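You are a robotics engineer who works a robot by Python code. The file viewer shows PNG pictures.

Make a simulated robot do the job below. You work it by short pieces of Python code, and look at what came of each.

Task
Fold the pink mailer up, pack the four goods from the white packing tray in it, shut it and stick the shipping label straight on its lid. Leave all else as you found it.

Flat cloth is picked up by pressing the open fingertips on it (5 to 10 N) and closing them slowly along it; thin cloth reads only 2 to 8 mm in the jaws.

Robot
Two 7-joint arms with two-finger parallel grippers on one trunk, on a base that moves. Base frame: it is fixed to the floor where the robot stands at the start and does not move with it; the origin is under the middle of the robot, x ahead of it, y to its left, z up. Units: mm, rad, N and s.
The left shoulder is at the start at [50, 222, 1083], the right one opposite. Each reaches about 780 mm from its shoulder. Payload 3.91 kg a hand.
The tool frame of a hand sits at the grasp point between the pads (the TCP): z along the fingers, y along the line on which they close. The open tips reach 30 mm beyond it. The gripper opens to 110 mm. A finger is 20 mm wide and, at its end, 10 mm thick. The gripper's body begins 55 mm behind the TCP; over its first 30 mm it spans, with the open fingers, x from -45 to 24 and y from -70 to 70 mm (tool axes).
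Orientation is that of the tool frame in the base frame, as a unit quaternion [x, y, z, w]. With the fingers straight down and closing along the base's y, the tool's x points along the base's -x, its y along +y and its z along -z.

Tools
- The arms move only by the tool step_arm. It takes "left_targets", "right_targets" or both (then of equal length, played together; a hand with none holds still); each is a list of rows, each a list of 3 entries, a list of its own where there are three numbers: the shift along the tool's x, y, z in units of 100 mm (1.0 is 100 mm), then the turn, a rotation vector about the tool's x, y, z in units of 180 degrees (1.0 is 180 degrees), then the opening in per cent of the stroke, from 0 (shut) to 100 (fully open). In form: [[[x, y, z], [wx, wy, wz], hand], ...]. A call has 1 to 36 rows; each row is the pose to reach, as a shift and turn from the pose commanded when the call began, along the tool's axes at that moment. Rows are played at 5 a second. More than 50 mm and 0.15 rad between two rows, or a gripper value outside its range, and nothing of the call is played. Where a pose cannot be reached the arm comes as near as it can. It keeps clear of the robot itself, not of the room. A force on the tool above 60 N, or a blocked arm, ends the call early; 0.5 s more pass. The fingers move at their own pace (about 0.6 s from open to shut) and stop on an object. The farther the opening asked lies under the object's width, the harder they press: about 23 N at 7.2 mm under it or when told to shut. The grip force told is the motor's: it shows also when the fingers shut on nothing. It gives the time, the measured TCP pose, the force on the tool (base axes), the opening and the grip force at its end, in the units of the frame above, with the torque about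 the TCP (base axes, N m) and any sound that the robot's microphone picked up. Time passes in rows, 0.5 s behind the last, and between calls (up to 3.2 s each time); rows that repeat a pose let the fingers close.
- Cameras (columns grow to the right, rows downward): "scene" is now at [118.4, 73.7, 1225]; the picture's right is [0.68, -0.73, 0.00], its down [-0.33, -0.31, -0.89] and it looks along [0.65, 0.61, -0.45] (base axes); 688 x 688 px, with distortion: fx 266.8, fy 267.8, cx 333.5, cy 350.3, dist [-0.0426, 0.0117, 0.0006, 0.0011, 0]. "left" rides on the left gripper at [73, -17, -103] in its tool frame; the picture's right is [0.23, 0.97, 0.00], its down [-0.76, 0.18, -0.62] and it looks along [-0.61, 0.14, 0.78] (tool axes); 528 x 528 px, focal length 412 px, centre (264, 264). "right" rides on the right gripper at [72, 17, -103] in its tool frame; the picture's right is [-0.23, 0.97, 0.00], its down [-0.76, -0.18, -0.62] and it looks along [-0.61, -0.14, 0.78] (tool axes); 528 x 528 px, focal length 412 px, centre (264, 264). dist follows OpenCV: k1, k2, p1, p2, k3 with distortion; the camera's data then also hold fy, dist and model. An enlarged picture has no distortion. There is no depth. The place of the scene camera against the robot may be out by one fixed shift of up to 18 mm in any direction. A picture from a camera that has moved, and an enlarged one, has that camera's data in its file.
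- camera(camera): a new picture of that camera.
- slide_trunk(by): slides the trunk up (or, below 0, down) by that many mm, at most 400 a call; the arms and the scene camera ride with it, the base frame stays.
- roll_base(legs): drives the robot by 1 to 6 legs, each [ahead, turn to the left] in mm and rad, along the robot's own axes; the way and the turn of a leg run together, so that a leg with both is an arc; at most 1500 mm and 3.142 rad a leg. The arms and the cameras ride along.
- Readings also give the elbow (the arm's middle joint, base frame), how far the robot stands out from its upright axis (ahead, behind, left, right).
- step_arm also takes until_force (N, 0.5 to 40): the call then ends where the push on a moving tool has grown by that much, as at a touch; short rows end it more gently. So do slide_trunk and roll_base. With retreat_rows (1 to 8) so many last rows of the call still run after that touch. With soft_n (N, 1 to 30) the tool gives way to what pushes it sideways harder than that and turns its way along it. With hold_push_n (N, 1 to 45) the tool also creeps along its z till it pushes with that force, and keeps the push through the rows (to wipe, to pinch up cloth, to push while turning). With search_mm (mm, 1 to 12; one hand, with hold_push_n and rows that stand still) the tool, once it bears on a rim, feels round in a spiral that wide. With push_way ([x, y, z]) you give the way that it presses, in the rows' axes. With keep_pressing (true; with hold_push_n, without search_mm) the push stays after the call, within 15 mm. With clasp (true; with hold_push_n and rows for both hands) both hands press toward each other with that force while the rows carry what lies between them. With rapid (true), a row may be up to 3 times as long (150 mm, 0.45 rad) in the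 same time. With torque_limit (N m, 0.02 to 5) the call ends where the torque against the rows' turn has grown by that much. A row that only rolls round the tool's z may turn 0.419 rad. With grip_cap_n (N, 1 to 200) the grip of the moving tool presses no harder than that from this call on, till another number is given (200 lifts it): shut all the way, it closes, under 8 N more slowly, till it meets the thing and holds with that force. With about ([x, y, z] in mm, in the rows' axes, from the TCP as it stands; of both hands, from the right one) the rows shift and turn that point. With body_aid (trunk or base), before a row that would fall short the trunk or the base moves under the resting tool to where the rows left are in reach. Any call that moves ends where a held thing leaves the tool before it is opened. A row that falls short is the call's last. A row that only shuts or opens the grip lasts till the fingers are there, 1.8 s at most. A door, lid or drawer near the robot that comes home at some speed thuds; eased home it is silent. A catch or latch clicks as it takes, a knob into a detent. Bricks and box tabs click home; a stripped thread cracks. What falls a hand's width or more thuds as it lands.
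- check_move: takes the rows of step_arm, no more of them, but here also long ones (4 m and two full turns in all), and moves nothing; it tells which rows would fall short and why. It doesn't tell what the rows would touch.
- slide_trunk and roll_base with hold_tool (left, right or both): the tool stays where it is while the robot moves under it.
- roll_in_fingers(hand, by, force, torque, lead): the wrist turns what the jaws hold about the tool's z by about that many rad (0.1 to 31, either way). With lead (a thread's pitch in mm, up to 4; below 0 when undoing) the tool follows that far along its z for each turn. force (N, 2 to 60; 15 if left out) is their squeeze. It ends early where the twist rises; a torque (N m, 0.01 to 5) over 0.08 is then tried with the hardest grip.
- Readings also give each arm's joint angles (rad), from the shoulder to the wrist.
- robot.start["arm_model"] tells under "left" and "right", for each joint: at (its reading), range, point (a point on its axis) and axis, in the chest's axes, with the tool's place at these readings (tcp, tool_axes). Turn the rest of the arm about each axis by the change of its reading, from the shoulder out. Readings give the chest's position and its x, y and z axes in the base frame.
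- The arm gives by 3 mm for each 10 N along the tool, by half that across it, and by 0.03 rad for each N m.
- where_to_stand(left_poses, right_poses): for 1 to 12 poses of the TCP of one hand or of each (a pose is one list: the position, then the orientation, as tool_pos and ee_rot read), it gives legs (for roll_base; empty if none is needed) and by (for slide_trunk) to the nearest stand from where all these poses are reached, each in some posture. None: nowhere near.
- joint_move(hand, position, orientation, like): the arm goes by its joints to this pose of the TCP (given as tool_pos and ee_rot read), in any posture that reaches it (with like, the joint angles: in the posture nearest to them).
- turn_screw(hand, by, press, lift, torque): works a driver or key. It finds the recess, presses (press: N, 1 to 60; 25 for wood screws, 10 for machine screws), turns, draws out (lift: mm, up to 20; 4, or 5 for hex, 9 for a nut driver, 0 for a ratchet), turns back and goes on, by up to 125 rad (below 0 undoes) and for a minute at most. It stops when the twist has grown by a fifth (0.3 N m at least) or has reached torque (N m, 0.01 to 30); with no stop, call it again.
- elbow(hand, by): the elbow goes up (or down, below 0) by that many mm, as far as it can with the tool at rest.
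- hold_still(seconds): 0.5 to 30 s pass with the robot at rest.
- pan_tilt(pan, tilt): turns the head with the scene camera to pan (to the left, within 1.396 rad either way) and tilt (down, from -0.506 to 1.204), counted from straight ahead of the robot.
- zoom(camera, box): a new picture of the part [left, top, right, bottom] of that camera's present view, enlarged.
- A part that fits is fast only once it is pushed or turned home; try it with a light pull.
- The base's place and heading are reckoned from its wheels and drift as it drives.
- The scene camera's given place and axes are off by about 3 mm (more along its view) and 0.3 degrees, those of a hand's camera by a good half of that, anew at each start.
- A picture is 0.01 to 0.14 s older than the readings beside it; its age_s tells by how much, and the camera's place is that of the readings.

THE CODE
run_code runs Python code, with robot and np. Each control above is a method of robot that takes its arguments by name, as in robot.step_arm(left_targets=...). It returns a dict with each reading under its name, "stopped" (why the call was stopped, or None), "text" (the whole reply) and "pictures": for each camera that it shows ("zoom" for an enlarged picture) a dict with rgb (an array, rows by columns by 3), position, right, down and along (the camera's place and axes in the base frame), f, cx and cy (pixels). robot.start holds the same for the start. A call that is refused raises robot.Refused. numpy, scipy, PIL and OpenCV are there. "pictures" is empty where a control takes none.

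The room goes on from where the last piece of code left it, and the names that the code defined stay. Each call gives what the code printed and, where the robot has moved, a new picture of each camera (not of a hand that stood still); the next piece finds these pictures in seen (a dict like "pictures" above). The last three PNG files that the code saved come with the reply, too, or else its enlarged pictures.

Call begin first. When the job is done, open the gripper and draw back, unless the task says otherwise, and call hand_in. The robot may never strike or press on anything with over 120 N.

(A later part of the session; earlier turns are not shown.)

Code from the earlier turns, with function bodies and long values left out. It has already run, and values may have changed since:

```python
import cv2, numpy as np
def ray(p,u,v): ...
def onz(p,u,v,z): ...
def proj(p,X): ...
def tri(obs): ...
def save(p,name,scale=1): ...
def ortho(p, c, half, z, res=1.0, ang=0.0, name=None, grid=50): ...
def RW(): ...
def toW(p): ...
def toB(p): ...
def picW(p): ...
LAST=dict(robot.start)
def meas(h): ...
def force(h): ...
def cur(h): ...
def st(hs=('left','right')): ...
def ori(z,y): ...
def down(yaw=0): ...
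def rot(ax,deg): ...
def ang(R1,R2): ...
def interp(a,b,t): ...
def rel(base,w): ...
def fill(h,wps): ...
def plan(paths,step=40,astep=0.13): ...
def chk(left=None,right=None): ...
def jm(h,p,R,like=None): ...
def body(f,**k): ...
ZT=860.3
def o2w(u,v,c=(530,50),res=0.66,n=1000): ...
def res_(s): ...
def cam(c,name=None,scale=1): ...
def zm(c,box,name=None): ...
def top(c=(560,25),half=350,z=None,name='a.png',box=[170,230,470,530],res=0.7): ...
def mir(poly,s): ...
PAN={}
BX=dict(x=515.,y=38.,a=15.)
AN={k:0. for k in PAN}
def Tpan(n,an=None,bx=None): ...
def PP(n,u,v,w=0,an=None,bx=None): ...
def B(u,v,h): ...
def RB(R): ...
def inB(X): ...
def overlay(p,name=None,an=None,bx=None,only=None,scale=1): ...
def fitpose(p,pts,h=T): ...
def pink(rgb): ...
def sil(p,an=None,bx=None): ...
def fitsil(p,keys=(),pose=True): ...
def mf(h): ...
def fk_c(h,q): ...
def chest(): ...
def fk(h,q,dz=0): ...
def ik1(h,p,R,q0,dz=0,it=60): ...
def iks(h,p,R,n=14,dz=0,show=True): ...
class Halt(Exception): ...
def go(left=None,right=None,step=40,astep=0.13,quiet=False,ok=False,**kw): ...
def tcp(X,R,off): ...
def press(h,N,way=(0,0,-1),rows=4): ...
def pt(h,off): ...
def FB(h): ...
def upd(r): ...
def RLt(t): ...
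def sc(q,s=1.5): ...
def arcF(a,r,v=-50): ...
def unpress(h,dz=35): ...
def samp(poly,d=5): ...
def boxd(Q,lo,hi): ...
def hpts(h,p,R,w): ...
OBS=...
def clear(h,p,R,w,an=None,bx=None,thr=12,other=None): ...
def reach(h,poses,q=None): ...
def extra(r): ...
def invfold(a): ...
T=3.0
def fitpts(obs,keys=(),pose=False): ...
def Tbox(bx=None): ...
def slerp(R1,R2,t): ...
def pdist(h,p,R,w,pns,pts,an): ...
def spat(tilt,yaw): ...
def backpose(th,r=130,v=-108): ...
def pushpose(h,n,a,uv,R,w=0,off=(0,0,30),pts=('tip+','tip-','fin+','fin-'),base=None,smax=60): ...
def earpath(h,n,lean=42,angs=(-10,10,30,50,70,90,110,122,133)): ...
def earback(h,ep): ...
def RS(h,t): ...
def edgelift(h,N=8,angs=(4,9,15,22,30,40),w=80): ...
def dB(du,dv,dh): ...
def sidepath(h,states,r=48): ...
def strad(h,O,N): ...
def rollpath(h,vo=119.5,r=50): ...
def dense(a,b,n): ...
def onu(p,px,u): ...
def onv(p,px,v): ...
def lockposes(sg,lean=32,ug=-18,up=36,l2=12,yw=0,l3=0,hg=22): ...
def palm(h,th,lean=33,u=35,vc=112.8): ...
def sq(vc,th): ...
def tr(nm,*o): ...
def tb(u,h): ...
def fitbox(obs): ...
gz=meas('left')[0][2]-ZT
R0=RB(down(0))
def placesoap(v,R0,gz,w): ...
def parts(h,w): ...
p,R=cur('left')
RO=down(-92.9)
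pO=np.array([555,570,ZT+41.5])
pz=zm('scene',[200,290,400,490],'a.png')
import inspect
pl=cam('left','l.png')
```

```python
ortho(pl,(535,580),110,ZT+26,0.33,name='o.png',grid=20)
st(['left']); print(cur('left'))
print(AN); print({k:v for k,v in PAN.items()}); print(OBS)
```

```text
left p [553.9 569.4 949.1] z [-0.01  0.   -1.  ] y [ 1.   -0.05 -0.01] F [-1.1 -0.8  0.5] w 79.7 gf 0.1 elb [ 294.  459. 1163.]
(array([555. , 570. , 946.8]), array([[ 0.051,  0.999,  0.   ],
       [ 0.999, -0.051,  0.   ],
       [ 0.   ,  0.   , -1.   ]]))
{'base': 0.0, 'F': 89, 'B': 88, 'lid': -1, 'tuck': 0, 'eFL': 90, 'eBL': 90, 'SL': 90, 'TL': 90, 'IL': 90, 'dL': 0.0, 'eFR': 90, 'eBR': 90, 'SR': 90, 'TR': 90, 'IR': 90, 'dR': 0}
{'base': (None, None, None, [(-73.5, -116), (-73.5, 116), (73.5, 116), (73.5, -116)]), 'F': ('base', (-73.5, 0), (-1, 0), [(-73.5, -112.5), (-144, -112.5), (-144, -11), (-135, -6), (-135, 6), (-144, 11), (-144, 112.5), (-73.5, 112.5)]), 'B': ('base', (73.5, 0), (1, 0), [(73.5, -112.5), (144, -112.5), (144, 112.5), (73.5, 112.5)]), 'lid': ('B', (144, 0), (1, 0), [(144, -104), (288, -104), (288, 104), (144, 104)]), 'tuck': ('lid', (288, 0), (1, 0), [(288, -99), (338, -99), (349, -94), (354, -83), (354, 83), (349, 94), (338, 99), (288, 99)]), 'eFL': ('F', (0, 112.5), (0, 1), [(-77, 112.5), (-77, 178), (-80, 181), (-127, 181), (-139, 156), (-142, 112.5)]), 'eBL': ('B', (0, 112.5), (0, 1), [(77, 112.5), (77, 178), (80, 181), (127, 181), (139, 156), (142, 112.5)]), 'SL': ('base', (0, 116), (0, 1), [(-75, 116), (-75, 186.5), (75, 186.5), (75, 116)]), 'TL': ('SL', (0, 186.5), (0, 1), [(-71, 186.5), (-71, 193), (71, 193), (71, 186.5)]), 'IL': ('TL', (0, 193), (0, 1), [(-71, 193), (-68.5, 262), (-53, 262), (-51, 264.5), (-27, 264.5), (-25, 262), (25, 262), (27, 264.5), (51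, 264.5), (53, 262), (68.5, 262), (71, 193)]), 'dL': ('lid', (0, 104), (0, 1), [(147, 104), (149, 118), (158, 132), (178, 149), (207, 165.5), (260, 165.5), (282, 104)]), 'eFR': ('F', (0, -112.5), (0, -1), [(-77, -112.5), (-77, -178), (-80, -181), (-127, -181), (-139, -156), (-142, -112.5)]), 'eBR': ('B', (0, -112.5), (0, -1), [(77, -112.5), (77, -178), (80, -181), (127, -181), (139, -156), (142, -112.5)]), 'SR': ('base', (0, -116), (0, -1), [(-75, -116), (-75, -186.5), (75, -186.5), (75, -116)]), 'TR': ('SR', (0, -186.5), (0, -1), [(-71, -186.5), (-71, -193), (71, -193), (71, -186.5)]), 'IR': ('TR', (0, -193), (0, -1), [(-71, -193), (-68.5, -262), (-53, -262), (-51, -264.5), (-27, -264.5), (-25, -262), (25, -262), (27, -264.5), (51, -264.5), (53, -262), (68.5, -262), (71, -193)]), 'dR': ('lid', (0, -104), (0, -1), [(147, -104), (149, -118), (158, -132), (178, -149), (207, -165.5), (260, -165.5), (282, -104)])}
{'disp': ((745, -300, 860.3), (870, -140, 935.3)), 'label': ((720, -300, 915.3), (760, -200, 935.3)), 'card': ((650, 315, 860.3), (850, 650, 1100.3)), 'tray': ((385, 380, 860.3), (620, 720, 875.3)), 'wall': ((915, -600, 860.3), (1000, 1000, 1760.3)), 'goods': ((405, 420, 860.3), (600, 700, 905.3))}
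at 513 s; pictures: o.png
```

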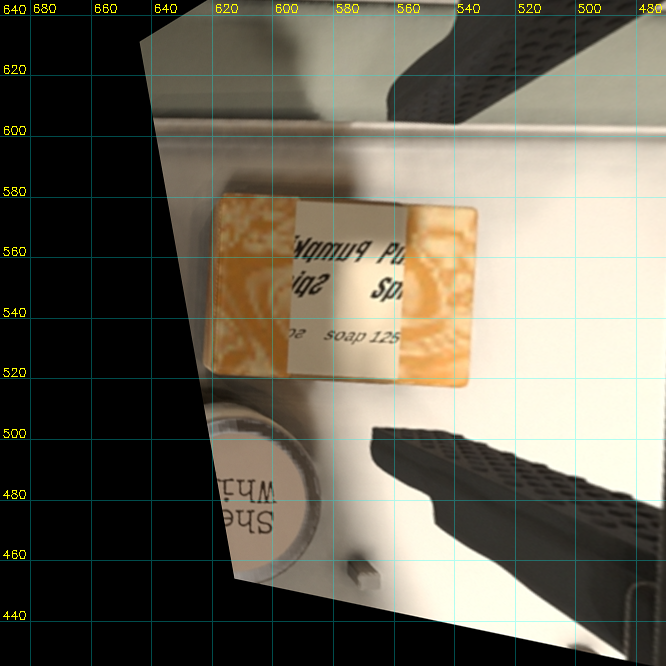

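```python
RO=down(-93.2)
go(left=[([549.5,571,947],RO,72)]*2,quiet=True)
go(left=[([549.5,571,ZT+62],RO,72)],step=10,until_force=4)
pl=cam('left','l.png')
ortho(pl,(535,580),110,ZT+26,0.33,name='o.png',grid=20)
```

```text
left p [549.8 572.9 922.5] z [-0.01  0.   -1.  ] y [ 1.   -0.05 -0.01] F [-0.1 -0.6 -0.2] w 72.4 gf 0.1 elb [ 289.  461. 1153.]
at 515 s; pictures: scene, left, l.png, o.png
```

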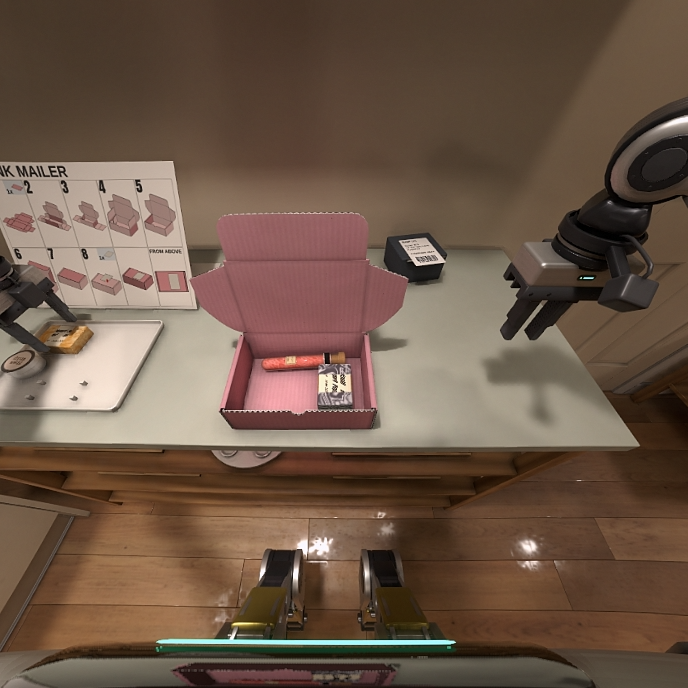

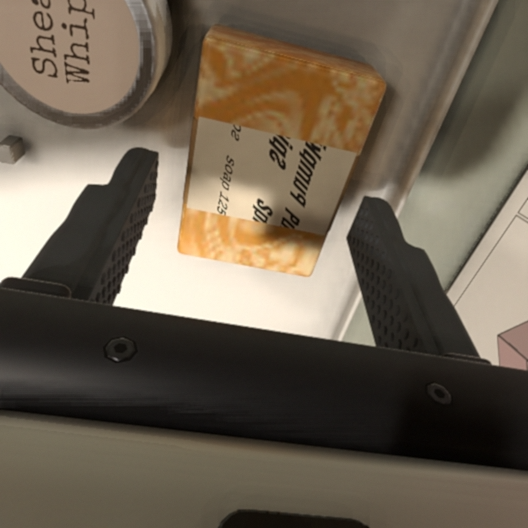

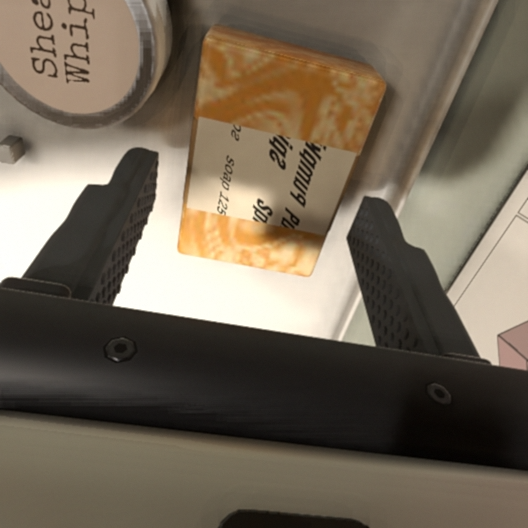

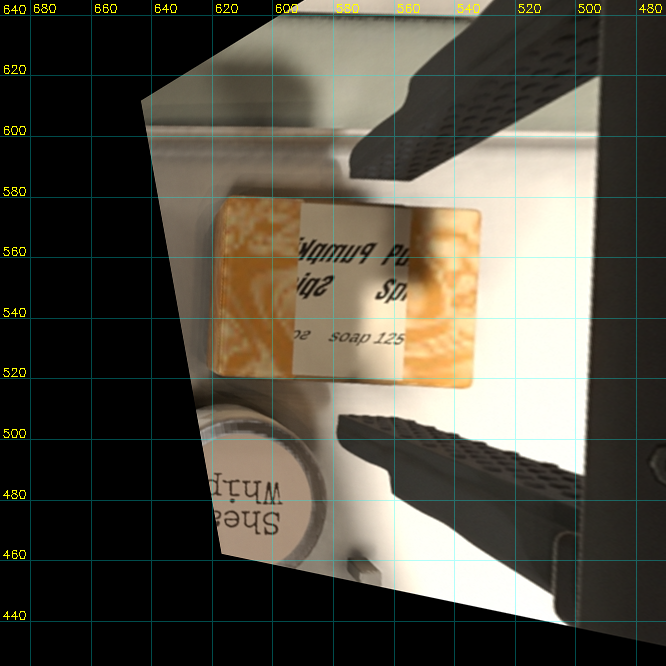

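```python
go(left=[([549.5,571,ZT+42],RO,72)],step=4,until_force=4)
if LAST['stopped']: raise Halt('touch')
go(left=[([549.5,571,ZT+42],RO,0)]*5,ok=True)
gz=meas('left')[0][2]-ZT; w=LAST['left_grip_width']; print(gz,w, meas('left')[0])
go(left=[([549.5,571,ZT+60],RO,0)],step=6,ok=True)
go(left=[([540,560,ZT+150],RO,0)],step=20,ok=True)
```

```text
left p [548.3 573.4 903.5] z [-0.01  0.   -1.  ] y [ 1.   -0.05 -0.01] F [ 0.6  0.1 -0.5] w 72.4 gf 0.0 elb [ 294.  451. 1140.]
left p [548.5 573.2 903.6] z [-0.01  0.   -1.  ] y [ 1.   -0.05 -0.01] F [ 0.1 -1.4 -0.2] w 59.7 gf 18.5 elb [ 292.  452. 1143.]
43.30000000000007 59.7 [548.491 573.173 903.6  ]
left p [548.8 573.2 920. ] z [-0.01  0.   -1.  ] y [ 1.   -0.05 -0.01] F [ 0.1 -0.5 -1.8] w 59.7 gf 18.1 elb [ 286.  458. 1149.]
left p [ 540.1  561.6 1009.1] z [-0.01  0.   -1.  ] y [ 1.   -0.05 -0.01] F [-0.6  0.3 -2.3] w 59.7 gf 18.5 elb [ 265.  478. 1181.]
at 520 s; pictures: scene, left
```

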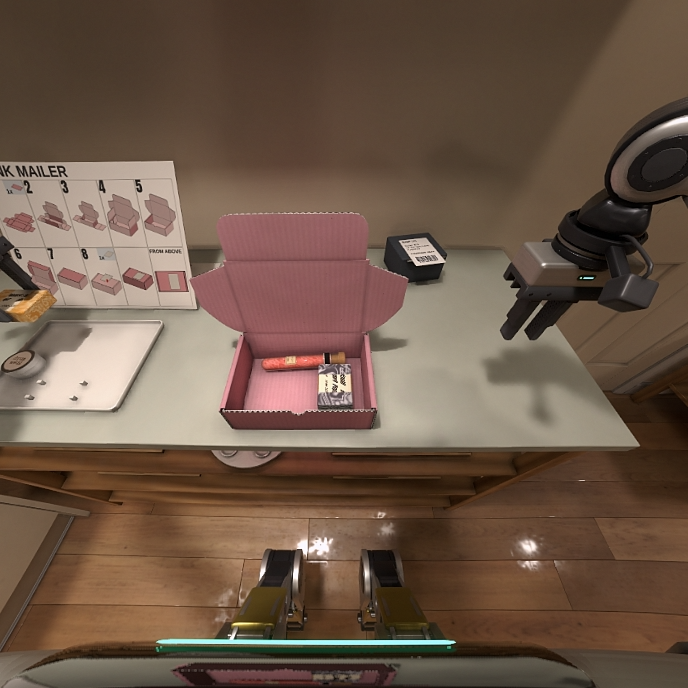

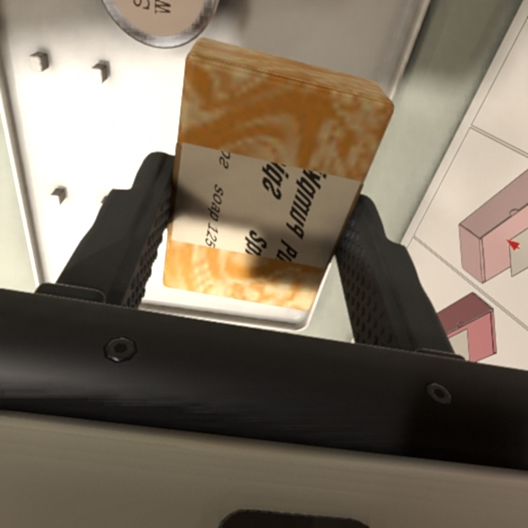

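```python
R0=RB(down(0))
for p in [B(-18,50,150),B(-18,50,110),B(-18,50,49),B(-4,50,46)]: print(clear('left',p,R0,66))
go(left=[([450,400,ZT+160],down(-45),0),(B(-25,200,160),R0,0),(B(-18,50,150),R0,0)],step=25,astep=0.1,ok=True)
pl=cam('left','l.png'); overlay(pl,'l.png')
pz=zm('scene',[200,290,400,490]);overlay(pz,'z.png')
```

```text
[]
[]
[(8.3, 'blk', 'IL'), (8.3, 'blk', 'TL'), (10.2, 'fin+', 'IL'), (10.2, 'fin+', 'TL')]
[(5.8, 'blk', 'IL'), (5.8, 'blk', 'TL'), (10.2, 'fin+', 'IL'), (10.2, 'fin+', 'TL'), (11.0, 'blk', 'SL'), (11.7, 'tip+', 'base'), (11.7, 'tip-', 'base')]
left p [ 420.3   99.4 1013. ] z [ 0.  0. -1.] y [-0.  1.  0.] F [ 0.5 -0.4 -1.9] w 59.7 gf 17.9 elb [ 361.  377. 1153.]
at 526 s; pictures: scene, left, l.png, z.png
```

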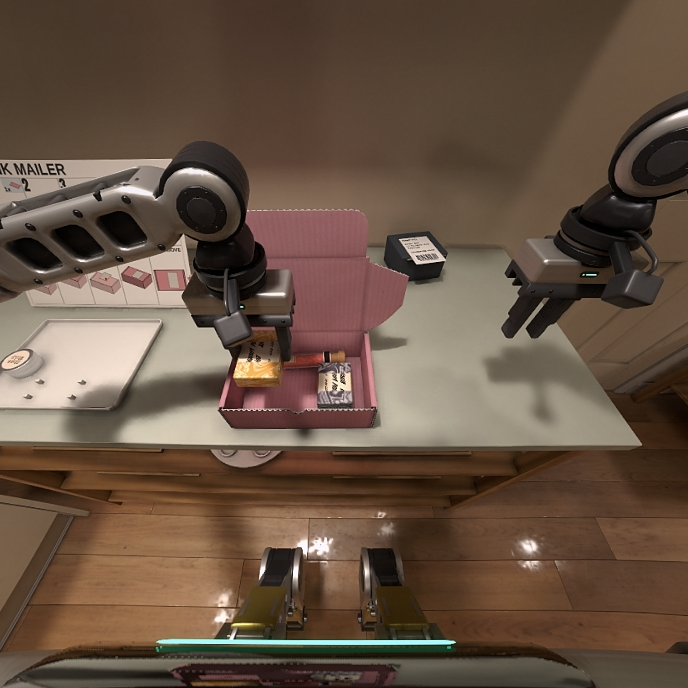

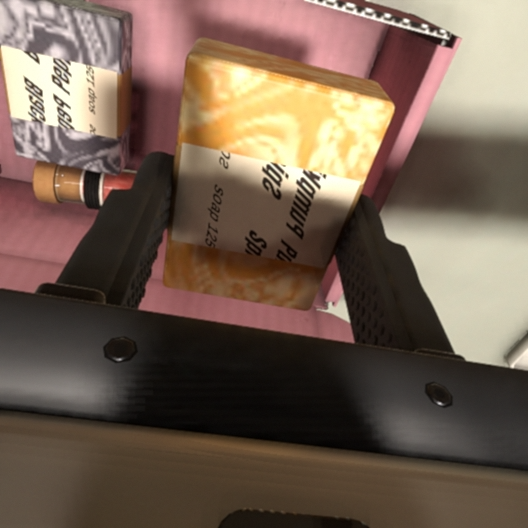

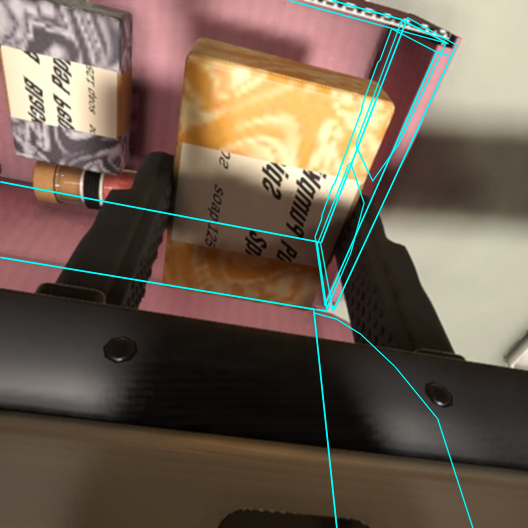

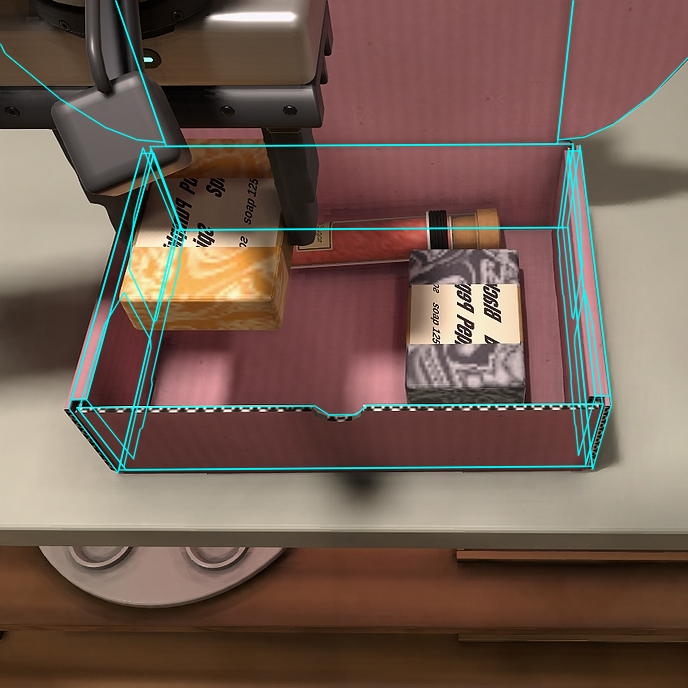

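```python
placesoap(51,R0,gz,w)
p,R=cur('left')
go(left=[(p+[0,0,90],R,w+4.5)],step=12,ok=True)
go(left=[(B(-30,40,190),R0,w+4.5)],ok=True)
pl=cam('left','l.png'); 
ortho(pl,B(0,0,0)[:2],140,ZT+27,0.42,name='o.png',grid=20)
```

```text
left p [418.8 100.5 911.4] z [-0. -0. -1.] y [-0.  1. -0.] F [-0.1 -0.6 -2.5] w 59.7 gf 18.3 elb [ 347.  378. 1105.]
  >> stopped in row 7 (left hand): the force on the tool changed by as much as was asked; the commanded pose now lies on the row's line, as far along as the tool got
left p [434.7 100.9 903.3] z [-0. -0. -1.] y [-0.  1. -0.] F [-0.8 -0.6  0.2] w 59.7 gf 18.5 elb [ 348.  378. 1100.]
[-3.885 53.117 43.   ]
left p [434.7 101.  903.2] z [-0. -0. -1.] y [-0.01  1.   -0.  ] F [-0.1  0.2  0.6] w 64.6 gf 0.0 elb [ 347.  376. 1102.]
left p [434.4 100.1 993.9] z [-0. -0. -1.] y [-0.01  1.   -0.  ] F [-0.3  0.4 -0.6] w 64.6 gf 0.1 elb [ 358.  377. 1139.]
left p [ 409.6   87.7 1048.6] z [-0. -0. -1.] y [-0.01  1.   -0.  ] F [-0.1  0.4  0.3] w 64.6 gf 0.1 elb [ 367.  368. 1188.]
at 538 s; pictures: scene, left, l.png, o.png
```

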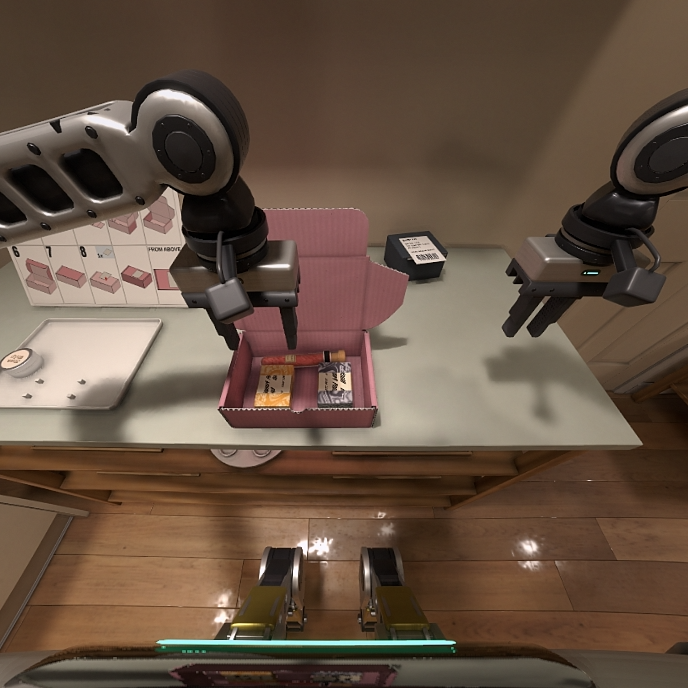

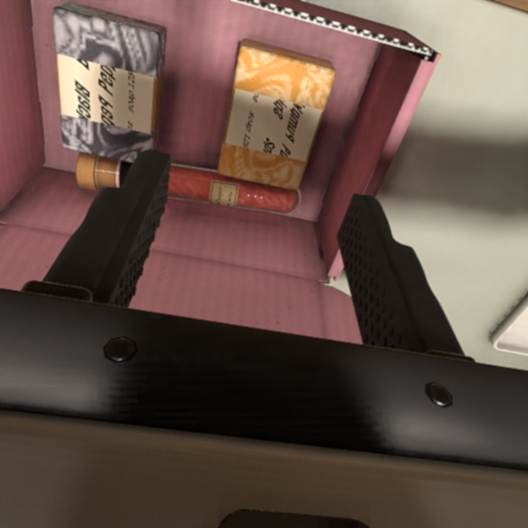

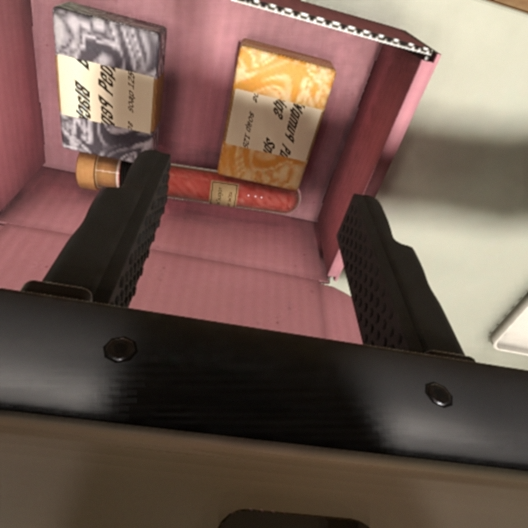

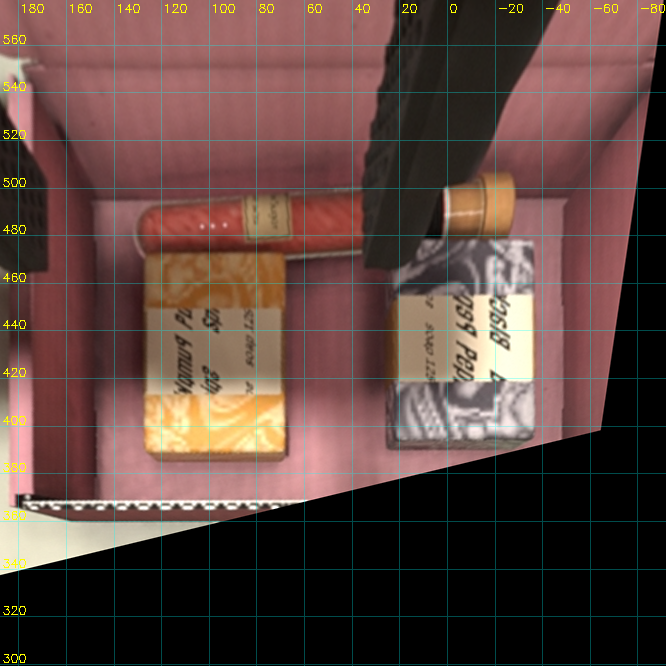

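```python
xs,ys=434.0,50.0
go(left=[([xs,ys,ZT+110],R0,4)],quiet=True)
go(left=[([xs,ys-1.5,ZT+40],R0,4)],step=6,until_force=4)
if LAST['stopped']: raise Halt('touch')
go(left=[([xs,ys+0.5,ZT+40],R0,w_) for w_ in (8,12,16,20,24,28,32,36,40,40)],ok=True)
go(left=[([xs,ys+0.5,ZT+40],R0,30)]*2+[([xs,ys+0.5,ZT+110],R0,30),(B(-30,40,190),R0,70)],step=15,ok=True)
pl=cam('left'); 
ortho(pl,B(0,0,0)[:2],140,ZT+27,0.42,name='o.png',grid=20)
```

```text
left p [433.3  48.5 898.2] z [-0.  0. -1.] y [-0.01  1.    0.  ] F [-0.6 -0.   0.9] w 4.2 gf 0.1 elb [ 375.  330. 1114.]
left p [433.5  48.7 900.2] z [-0.  0. -1.] y [-0.01  1.    0.  ] F [-1.1  0.3 -0.2] w 39.8 gf 0.2 elb [ 373.  330. 1113.]
left p [ 409.3   88.1 1049.7] z [ 0.  0. -1.] y [-0.01  1.    0.  ] F [-0.1  0.  -0.4] w 69.8 gf 0.0 elb [ 368.  369. 1184.]
at 548 s; pictures: scene, left, o.png
```

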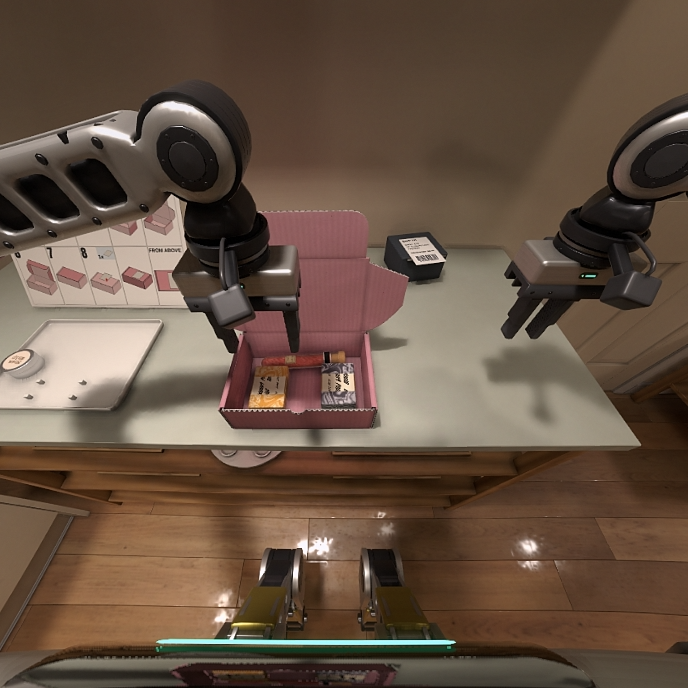

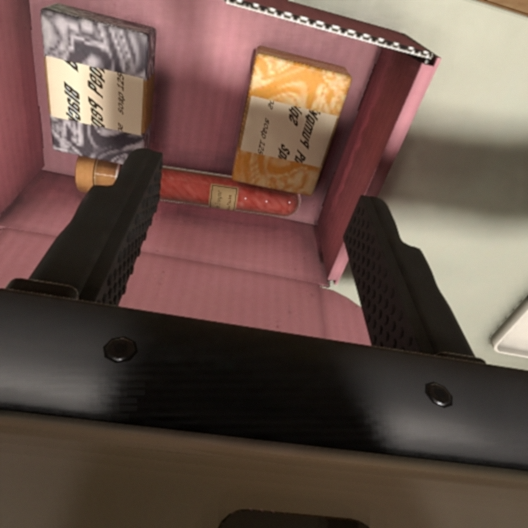

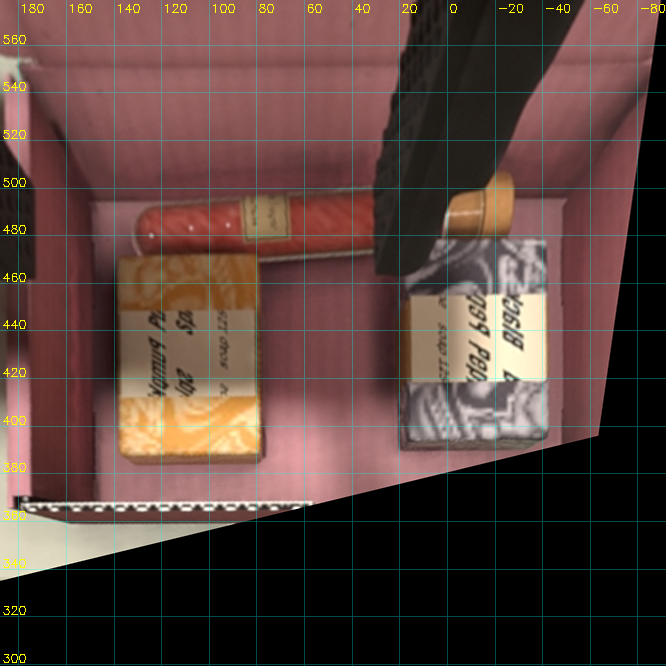

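```python
RT=down(-90)
go(left=[(B(-25,200,190),R0,84),([450,450,ZT+170],down(-45),84),([485,595,ZT+110],RT,84)],step=35,astep=0.12,ok=True)
pl=cam('left'); 
ortho(pl,(485,612),70,ZT+28,0.22,name='o.png',grid=10)
```

```text
left p [481.8 595.  970.7] z [-0. -0. -1.] y [ 1.  0. -0.] F [-0.3  0.3 -0.7] w 83.9 gf 0.1 elb [ 207.  506. 1172.]
at 552 s; pictures: scene, left, o.png
```

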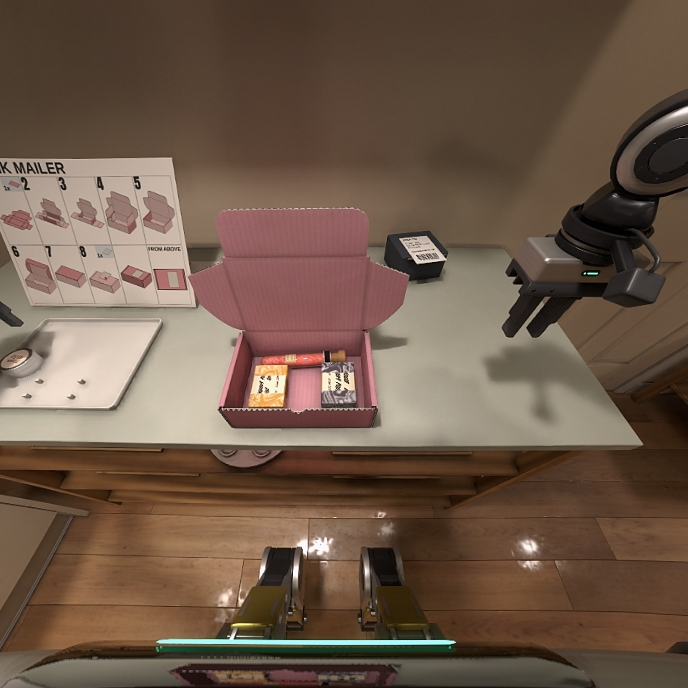

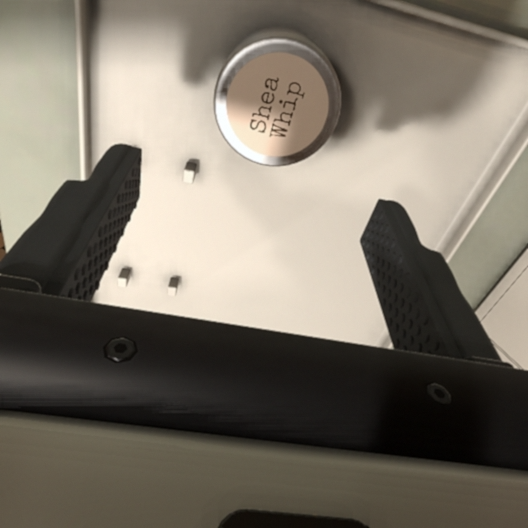

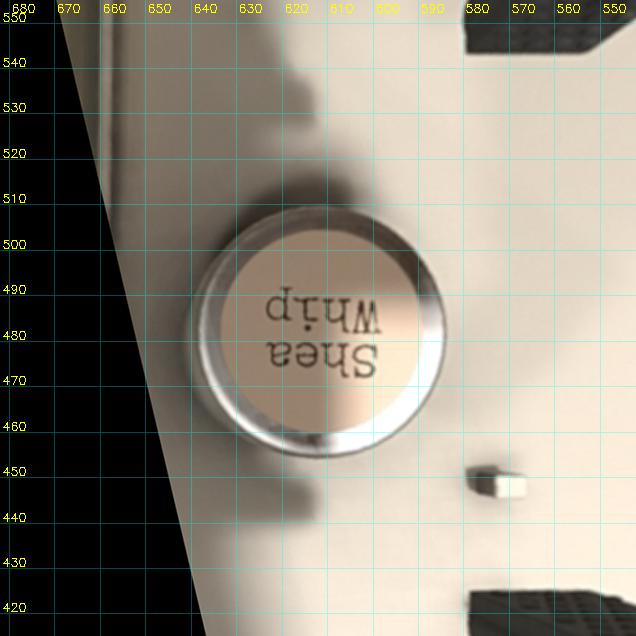

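```python
tx,ty=483.5,612.0
go(left=[([tx,ty,ZT+100],RT,72),([tx,ty,ZT+70],RT,72)],step=15,quiet=True)
go(left=[([tx,ty,ZT+39],RT,72)],step=4,until_force=4)
if LAST['stopped']: raise Halt('touch')
go(left=[([tx,ty,ZT+39],RT,0)]*5,ok=True)
gz=meas('left')[0][2]-ZT; w=LAST['left_grip_width']; print(gz,w)
go(left=[([tx,ty,ZT+60],RT,0)],step=6,ok=True)
go(left=[([tx,ty-10,ZT+150],RT,0)],step=20,ok=True)
RT2=RB(down(-90))
for p in [B(-8,0,150),B(-8,0,100),B(-8,0,41)]: print(clear('left',p,RT2,62))
print(reach('left',[(B(-8,0,150),RT2),(B(-8,0,41),RT2)]))
```

```text
left p [480.2 610.4 898.8] z [-0. -0. -1.] y [ 1.  0. -0.] F [-0.5 -0.5 -0.2] w 71.8 gf 0.1 elb [ 223.  495. 1155.]
left p [480.2 610.2 898.8] z [-0. -0. -1.] y [ 1.  0. -0.] F [-0.1 -0.9 -0.4] w 54.0 gf 18.2 elb [ 223.  495. 1155.]
38.5 54.0
left p [481.1 610.8 920.3] z [-0. -0. -1.] y [ 1.  0. -0.] F [ 0.4  0.  -0.6] w 54.0 gf 18.1 elb [ 219.  499. 1159.]
left p [ 480.6  601.  1010.6] z [-0. -0. -1.] y [ 1.  0. -0.] F [-0.1  0.   0.2] w 54.0 gf 18.3 elb [ 210.  508. 1182.]
[]
[]
[(6.7, 'tip+', 'base'), (6.7, 'tip-', 'base'), (11.0, 'tip+', 'table'), (11.0, 'tip-', 'table')]
    left [ 431.   48. 1010.] err 0.0 mg 0.51 [ 1.68  0.43 -1.66  1.92  1.64 -1.49 -0.08] [ 385.  332. 1221.]
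    left [431.  48. 901.] err 0.0 mg 0.60 [ 1.4   0.42 -1.72  1.86  1.35 -1.41 -0.09] [ 383.  328. 1143.]
[ 1.399  0.416 -1.722  1.856  1.355 -1.406 -0.093]
at 560 s; pictures: scene, left
```

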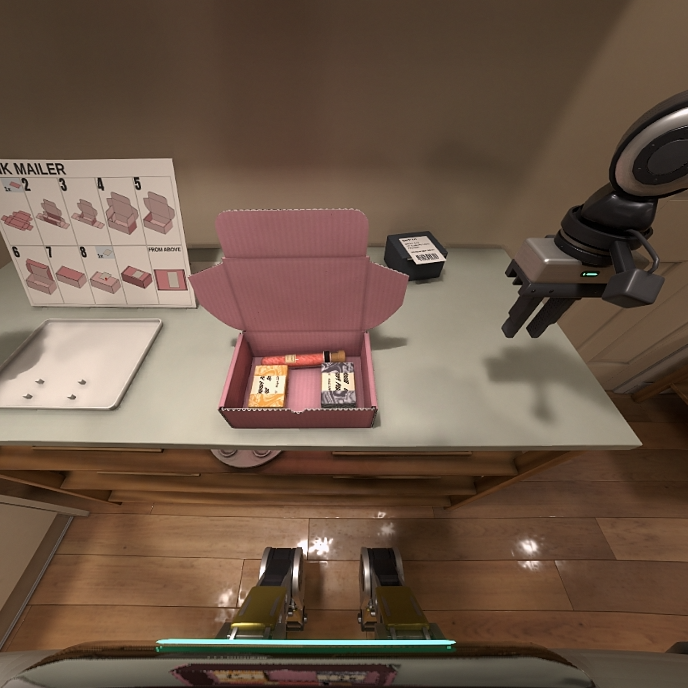

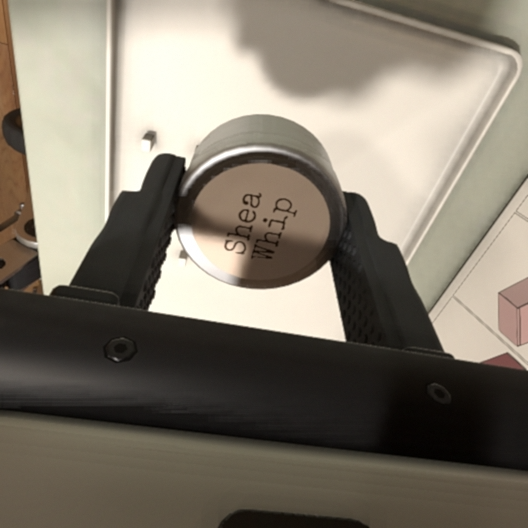

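```python
pl=cam('left'); p,R=meas('left')
X=onz(pl,(261,220),p[2]-10.5); print(R.T@(np.ravel(X)-p))
go(left=[([440,400,ZT+170],RT,0),(B(-20,200,170),RT2,0),(B(-14,0,160),RT2,0),(B(-14,0,105),RT2,0)],step=25,astep=0.1,ok=True)
pl=cam('left'); 
ortho(pl,B(0,0,0)[:2],120,ZT+28,0.36,name='o.png',grid=20)
```

```text
Traceback (most recent call last):
  File "code114", line 2, in <module>
    X=onz(pl,(261,220),p[2]-10.5); print(R.T@(np.ravel(X)-p))
TypeError: onz() missing 1 required positional argument: 'z'
at 560 s; pictures: none, as the robot has not moved
```

```python
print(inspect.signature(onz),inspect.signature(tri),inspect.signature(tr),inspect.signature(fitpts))
X=onz(pl,261,220,p[2]-10.5); print(R.T@(np.ravel(X)-p))
go(left=[([440,400,ZT+170],RT,0),(B(-20,200,170),RT2,0),(B(-14,0,160),RT2,0),(B(-14,0,105),RT2,0)],step=25,astep=0.1,ok=True)
pl=cam('left'); 
ortho(pl,B(0,0,0)[:2],120,ZT+28,0.36,name='o.png',grid=20)
```

```text
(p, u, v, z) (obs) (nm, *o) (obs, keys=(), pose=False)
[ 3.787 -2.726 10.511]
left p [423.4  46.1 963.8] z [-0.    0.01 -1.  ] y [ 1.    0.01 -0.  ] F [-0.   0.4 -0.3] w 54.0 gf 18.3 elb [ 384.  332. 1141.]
at 567 s; pictures: scene, left, o.png
```

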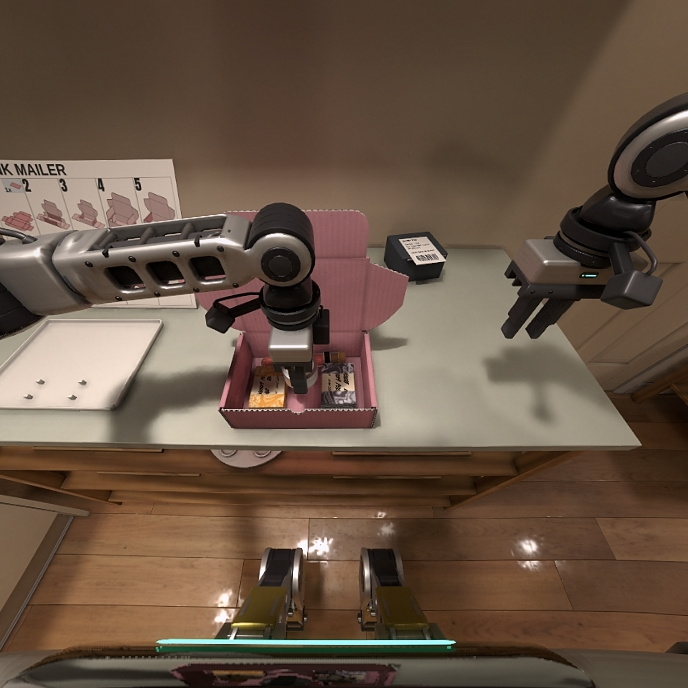

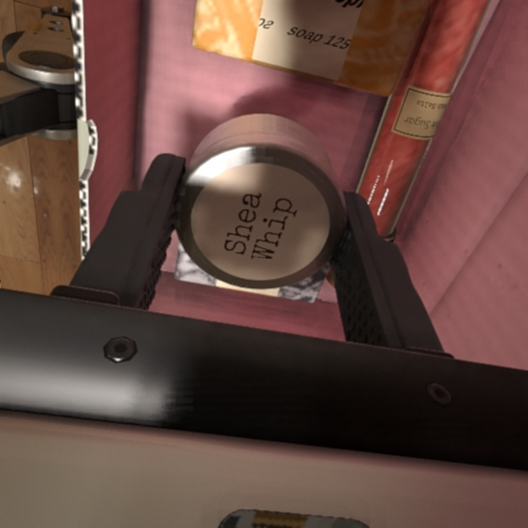

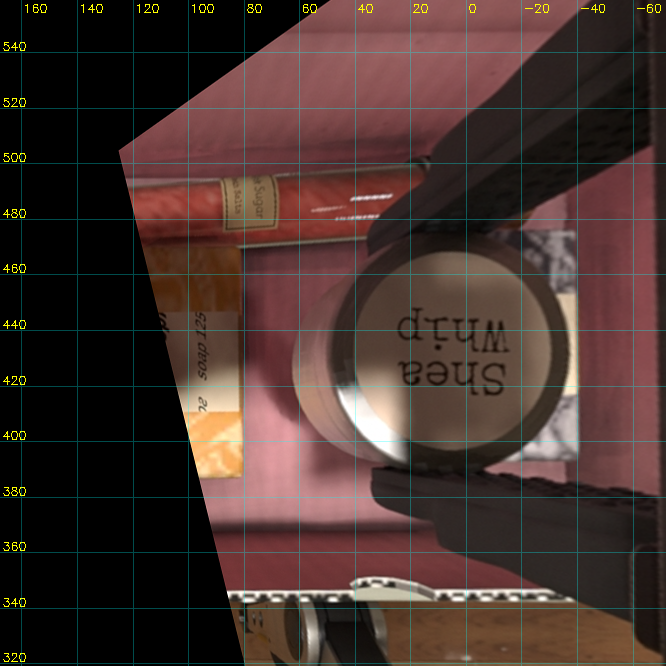

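```python
go(left=[(B(-13,0.5,gz+6),RT2,0),(B(-13,0.5,gz-6),RT2,0)],step=2.5,until_force=3);print(inB(meas('left')[0]))
if inB(meas('left')[0])[2]>gz+6: raise Halt('high')
p,R=cur('left')
go(left=[(p,R,w+5)]*4,ok=True)
go(left=[(p+[0,0,90],R,w+5)],step=12,ok=True)
go(left=[(B(-40,40,190),RT2,70),(B(-40,60,200),R0,90)],ok=True)
pl=cam('left'); 
ortho(pl,B(0,0,0)[:2],140,ZT+27,0.42,name='o.png',grid=20)
```

```text
>> stopped in row 29 (left hand): the force on the tool changed by as much as was asked; the commanded pose now lies on the row's line, as far along as the tool got
left p [426.1  47.2 897.4] z [-0.    0.01 -1.  ] y [ 1.    0.01 -0.  ] F [-1.3  0.8  0.3] w 54.0 gf 17.8 elb [ 372.  329. 1114.]
[-12.818  -0.52   37.1  ]
left p [426.1  47.2 897.4] z [-0.    0.01 -1.  ] y [ 1.    0.01 -0.  ] F [-0.1  0.8  0.2] w 59.2 gf 0.1 elb [ 372.  329. 1114.]
left p [424.3  50.5 988.3] z [-0.    0.01 -1.  ] y [ 1.    0.01 -0.  ] F [ 0.3 -0.  -0.1] w 59.2 gf 0.1 elb [ 382.  335. 1152.]
left p [ 397.5  109.2 1061.1] z [ 0. -0. -1.] y [-0.  1. -0.] F [-0.2  0.1 -0.3] w 89.8 gf 0.0 elb [ 356.  390. 1196.]
at 580 s; pictures: scene, left, o.png
```

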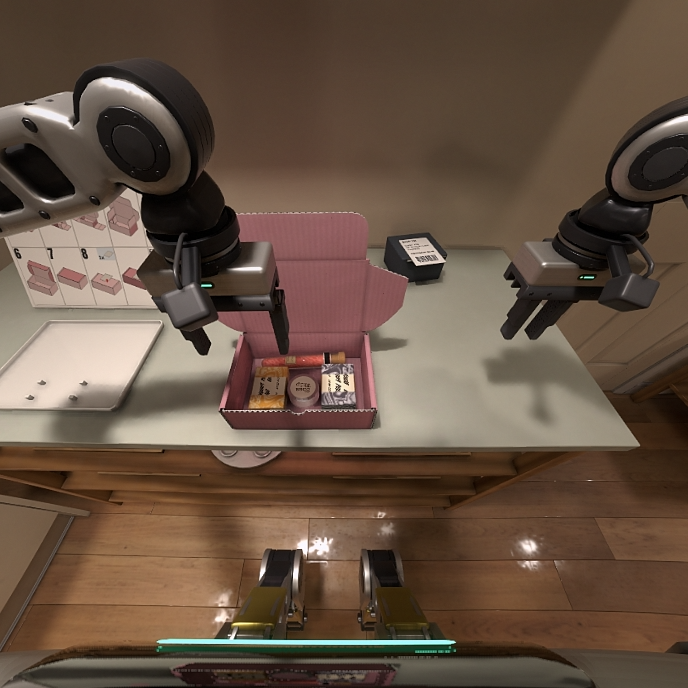

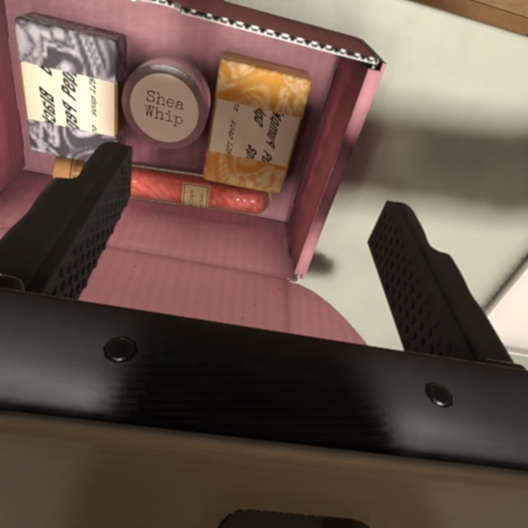

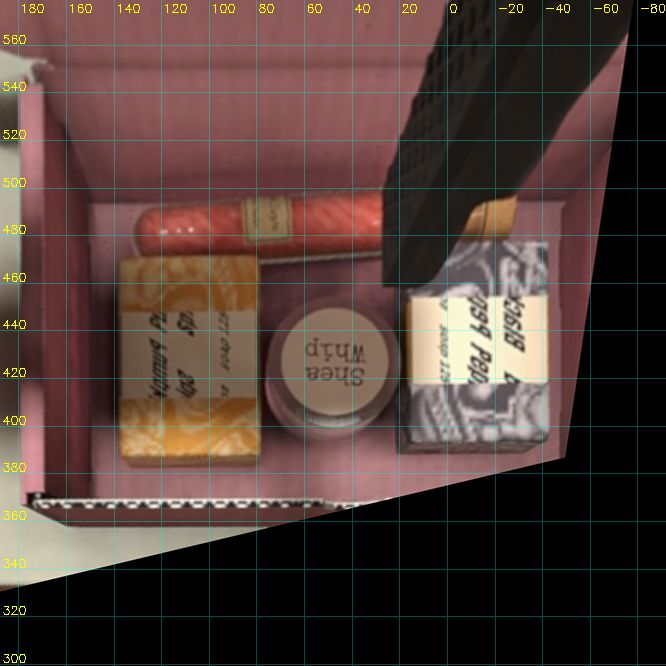

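```python
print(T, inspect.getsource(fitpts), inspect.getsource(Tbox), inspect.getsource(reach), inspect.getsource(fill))
go(left=[([400,300,ZT+330],down(-45),26)],ok=True)
pz=zm('scene',[170,190,430,450]);save(pz,'z0.png');overlay(pz,'z.png')
pc=zm('scene',[10,160,200,320],'c.png')
```

```text
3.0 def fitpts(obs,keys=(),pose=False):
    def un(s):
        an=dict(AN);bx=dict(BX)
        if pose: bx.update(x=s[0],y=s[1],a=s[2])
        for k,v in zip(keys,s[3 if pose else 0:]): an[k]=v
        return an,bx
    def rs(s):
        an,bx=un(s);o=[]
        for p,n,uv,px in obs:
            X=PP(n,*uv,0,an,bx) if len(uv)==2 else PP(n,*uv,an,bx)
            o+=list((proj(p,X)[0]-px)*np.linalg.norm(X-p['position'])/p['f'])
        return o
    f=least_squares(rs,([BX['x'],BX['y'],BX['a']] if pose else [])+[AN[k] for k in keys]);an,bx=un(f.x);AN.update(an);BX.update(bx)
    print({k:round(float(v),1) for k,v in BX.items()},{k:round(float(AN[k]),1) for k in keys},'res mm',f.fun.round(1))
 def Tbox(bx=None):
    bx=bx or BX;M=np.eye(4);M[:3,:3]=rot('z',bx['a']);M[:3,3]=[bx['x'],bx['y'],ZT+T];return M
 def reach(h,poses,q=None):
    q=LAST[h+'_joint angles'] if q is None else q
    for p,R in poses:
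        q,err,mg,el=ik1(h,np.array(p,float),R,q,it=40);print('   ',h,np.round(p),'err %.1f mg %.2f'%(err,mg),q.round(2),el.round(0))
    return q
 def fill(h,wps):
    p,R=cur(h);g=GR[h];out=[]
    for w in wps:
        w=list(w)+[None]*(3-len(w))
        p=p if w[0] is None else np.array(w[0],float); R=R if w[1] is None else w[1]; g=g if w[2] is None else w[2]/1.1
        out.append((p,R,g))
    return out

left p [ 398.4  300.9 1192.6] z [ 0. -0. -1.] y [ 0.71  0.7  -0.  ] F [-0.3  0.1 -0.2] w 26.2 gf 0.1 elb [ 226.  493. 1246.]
at 582 s; pictures: scene, left, z0.png, z.png, c.png
```

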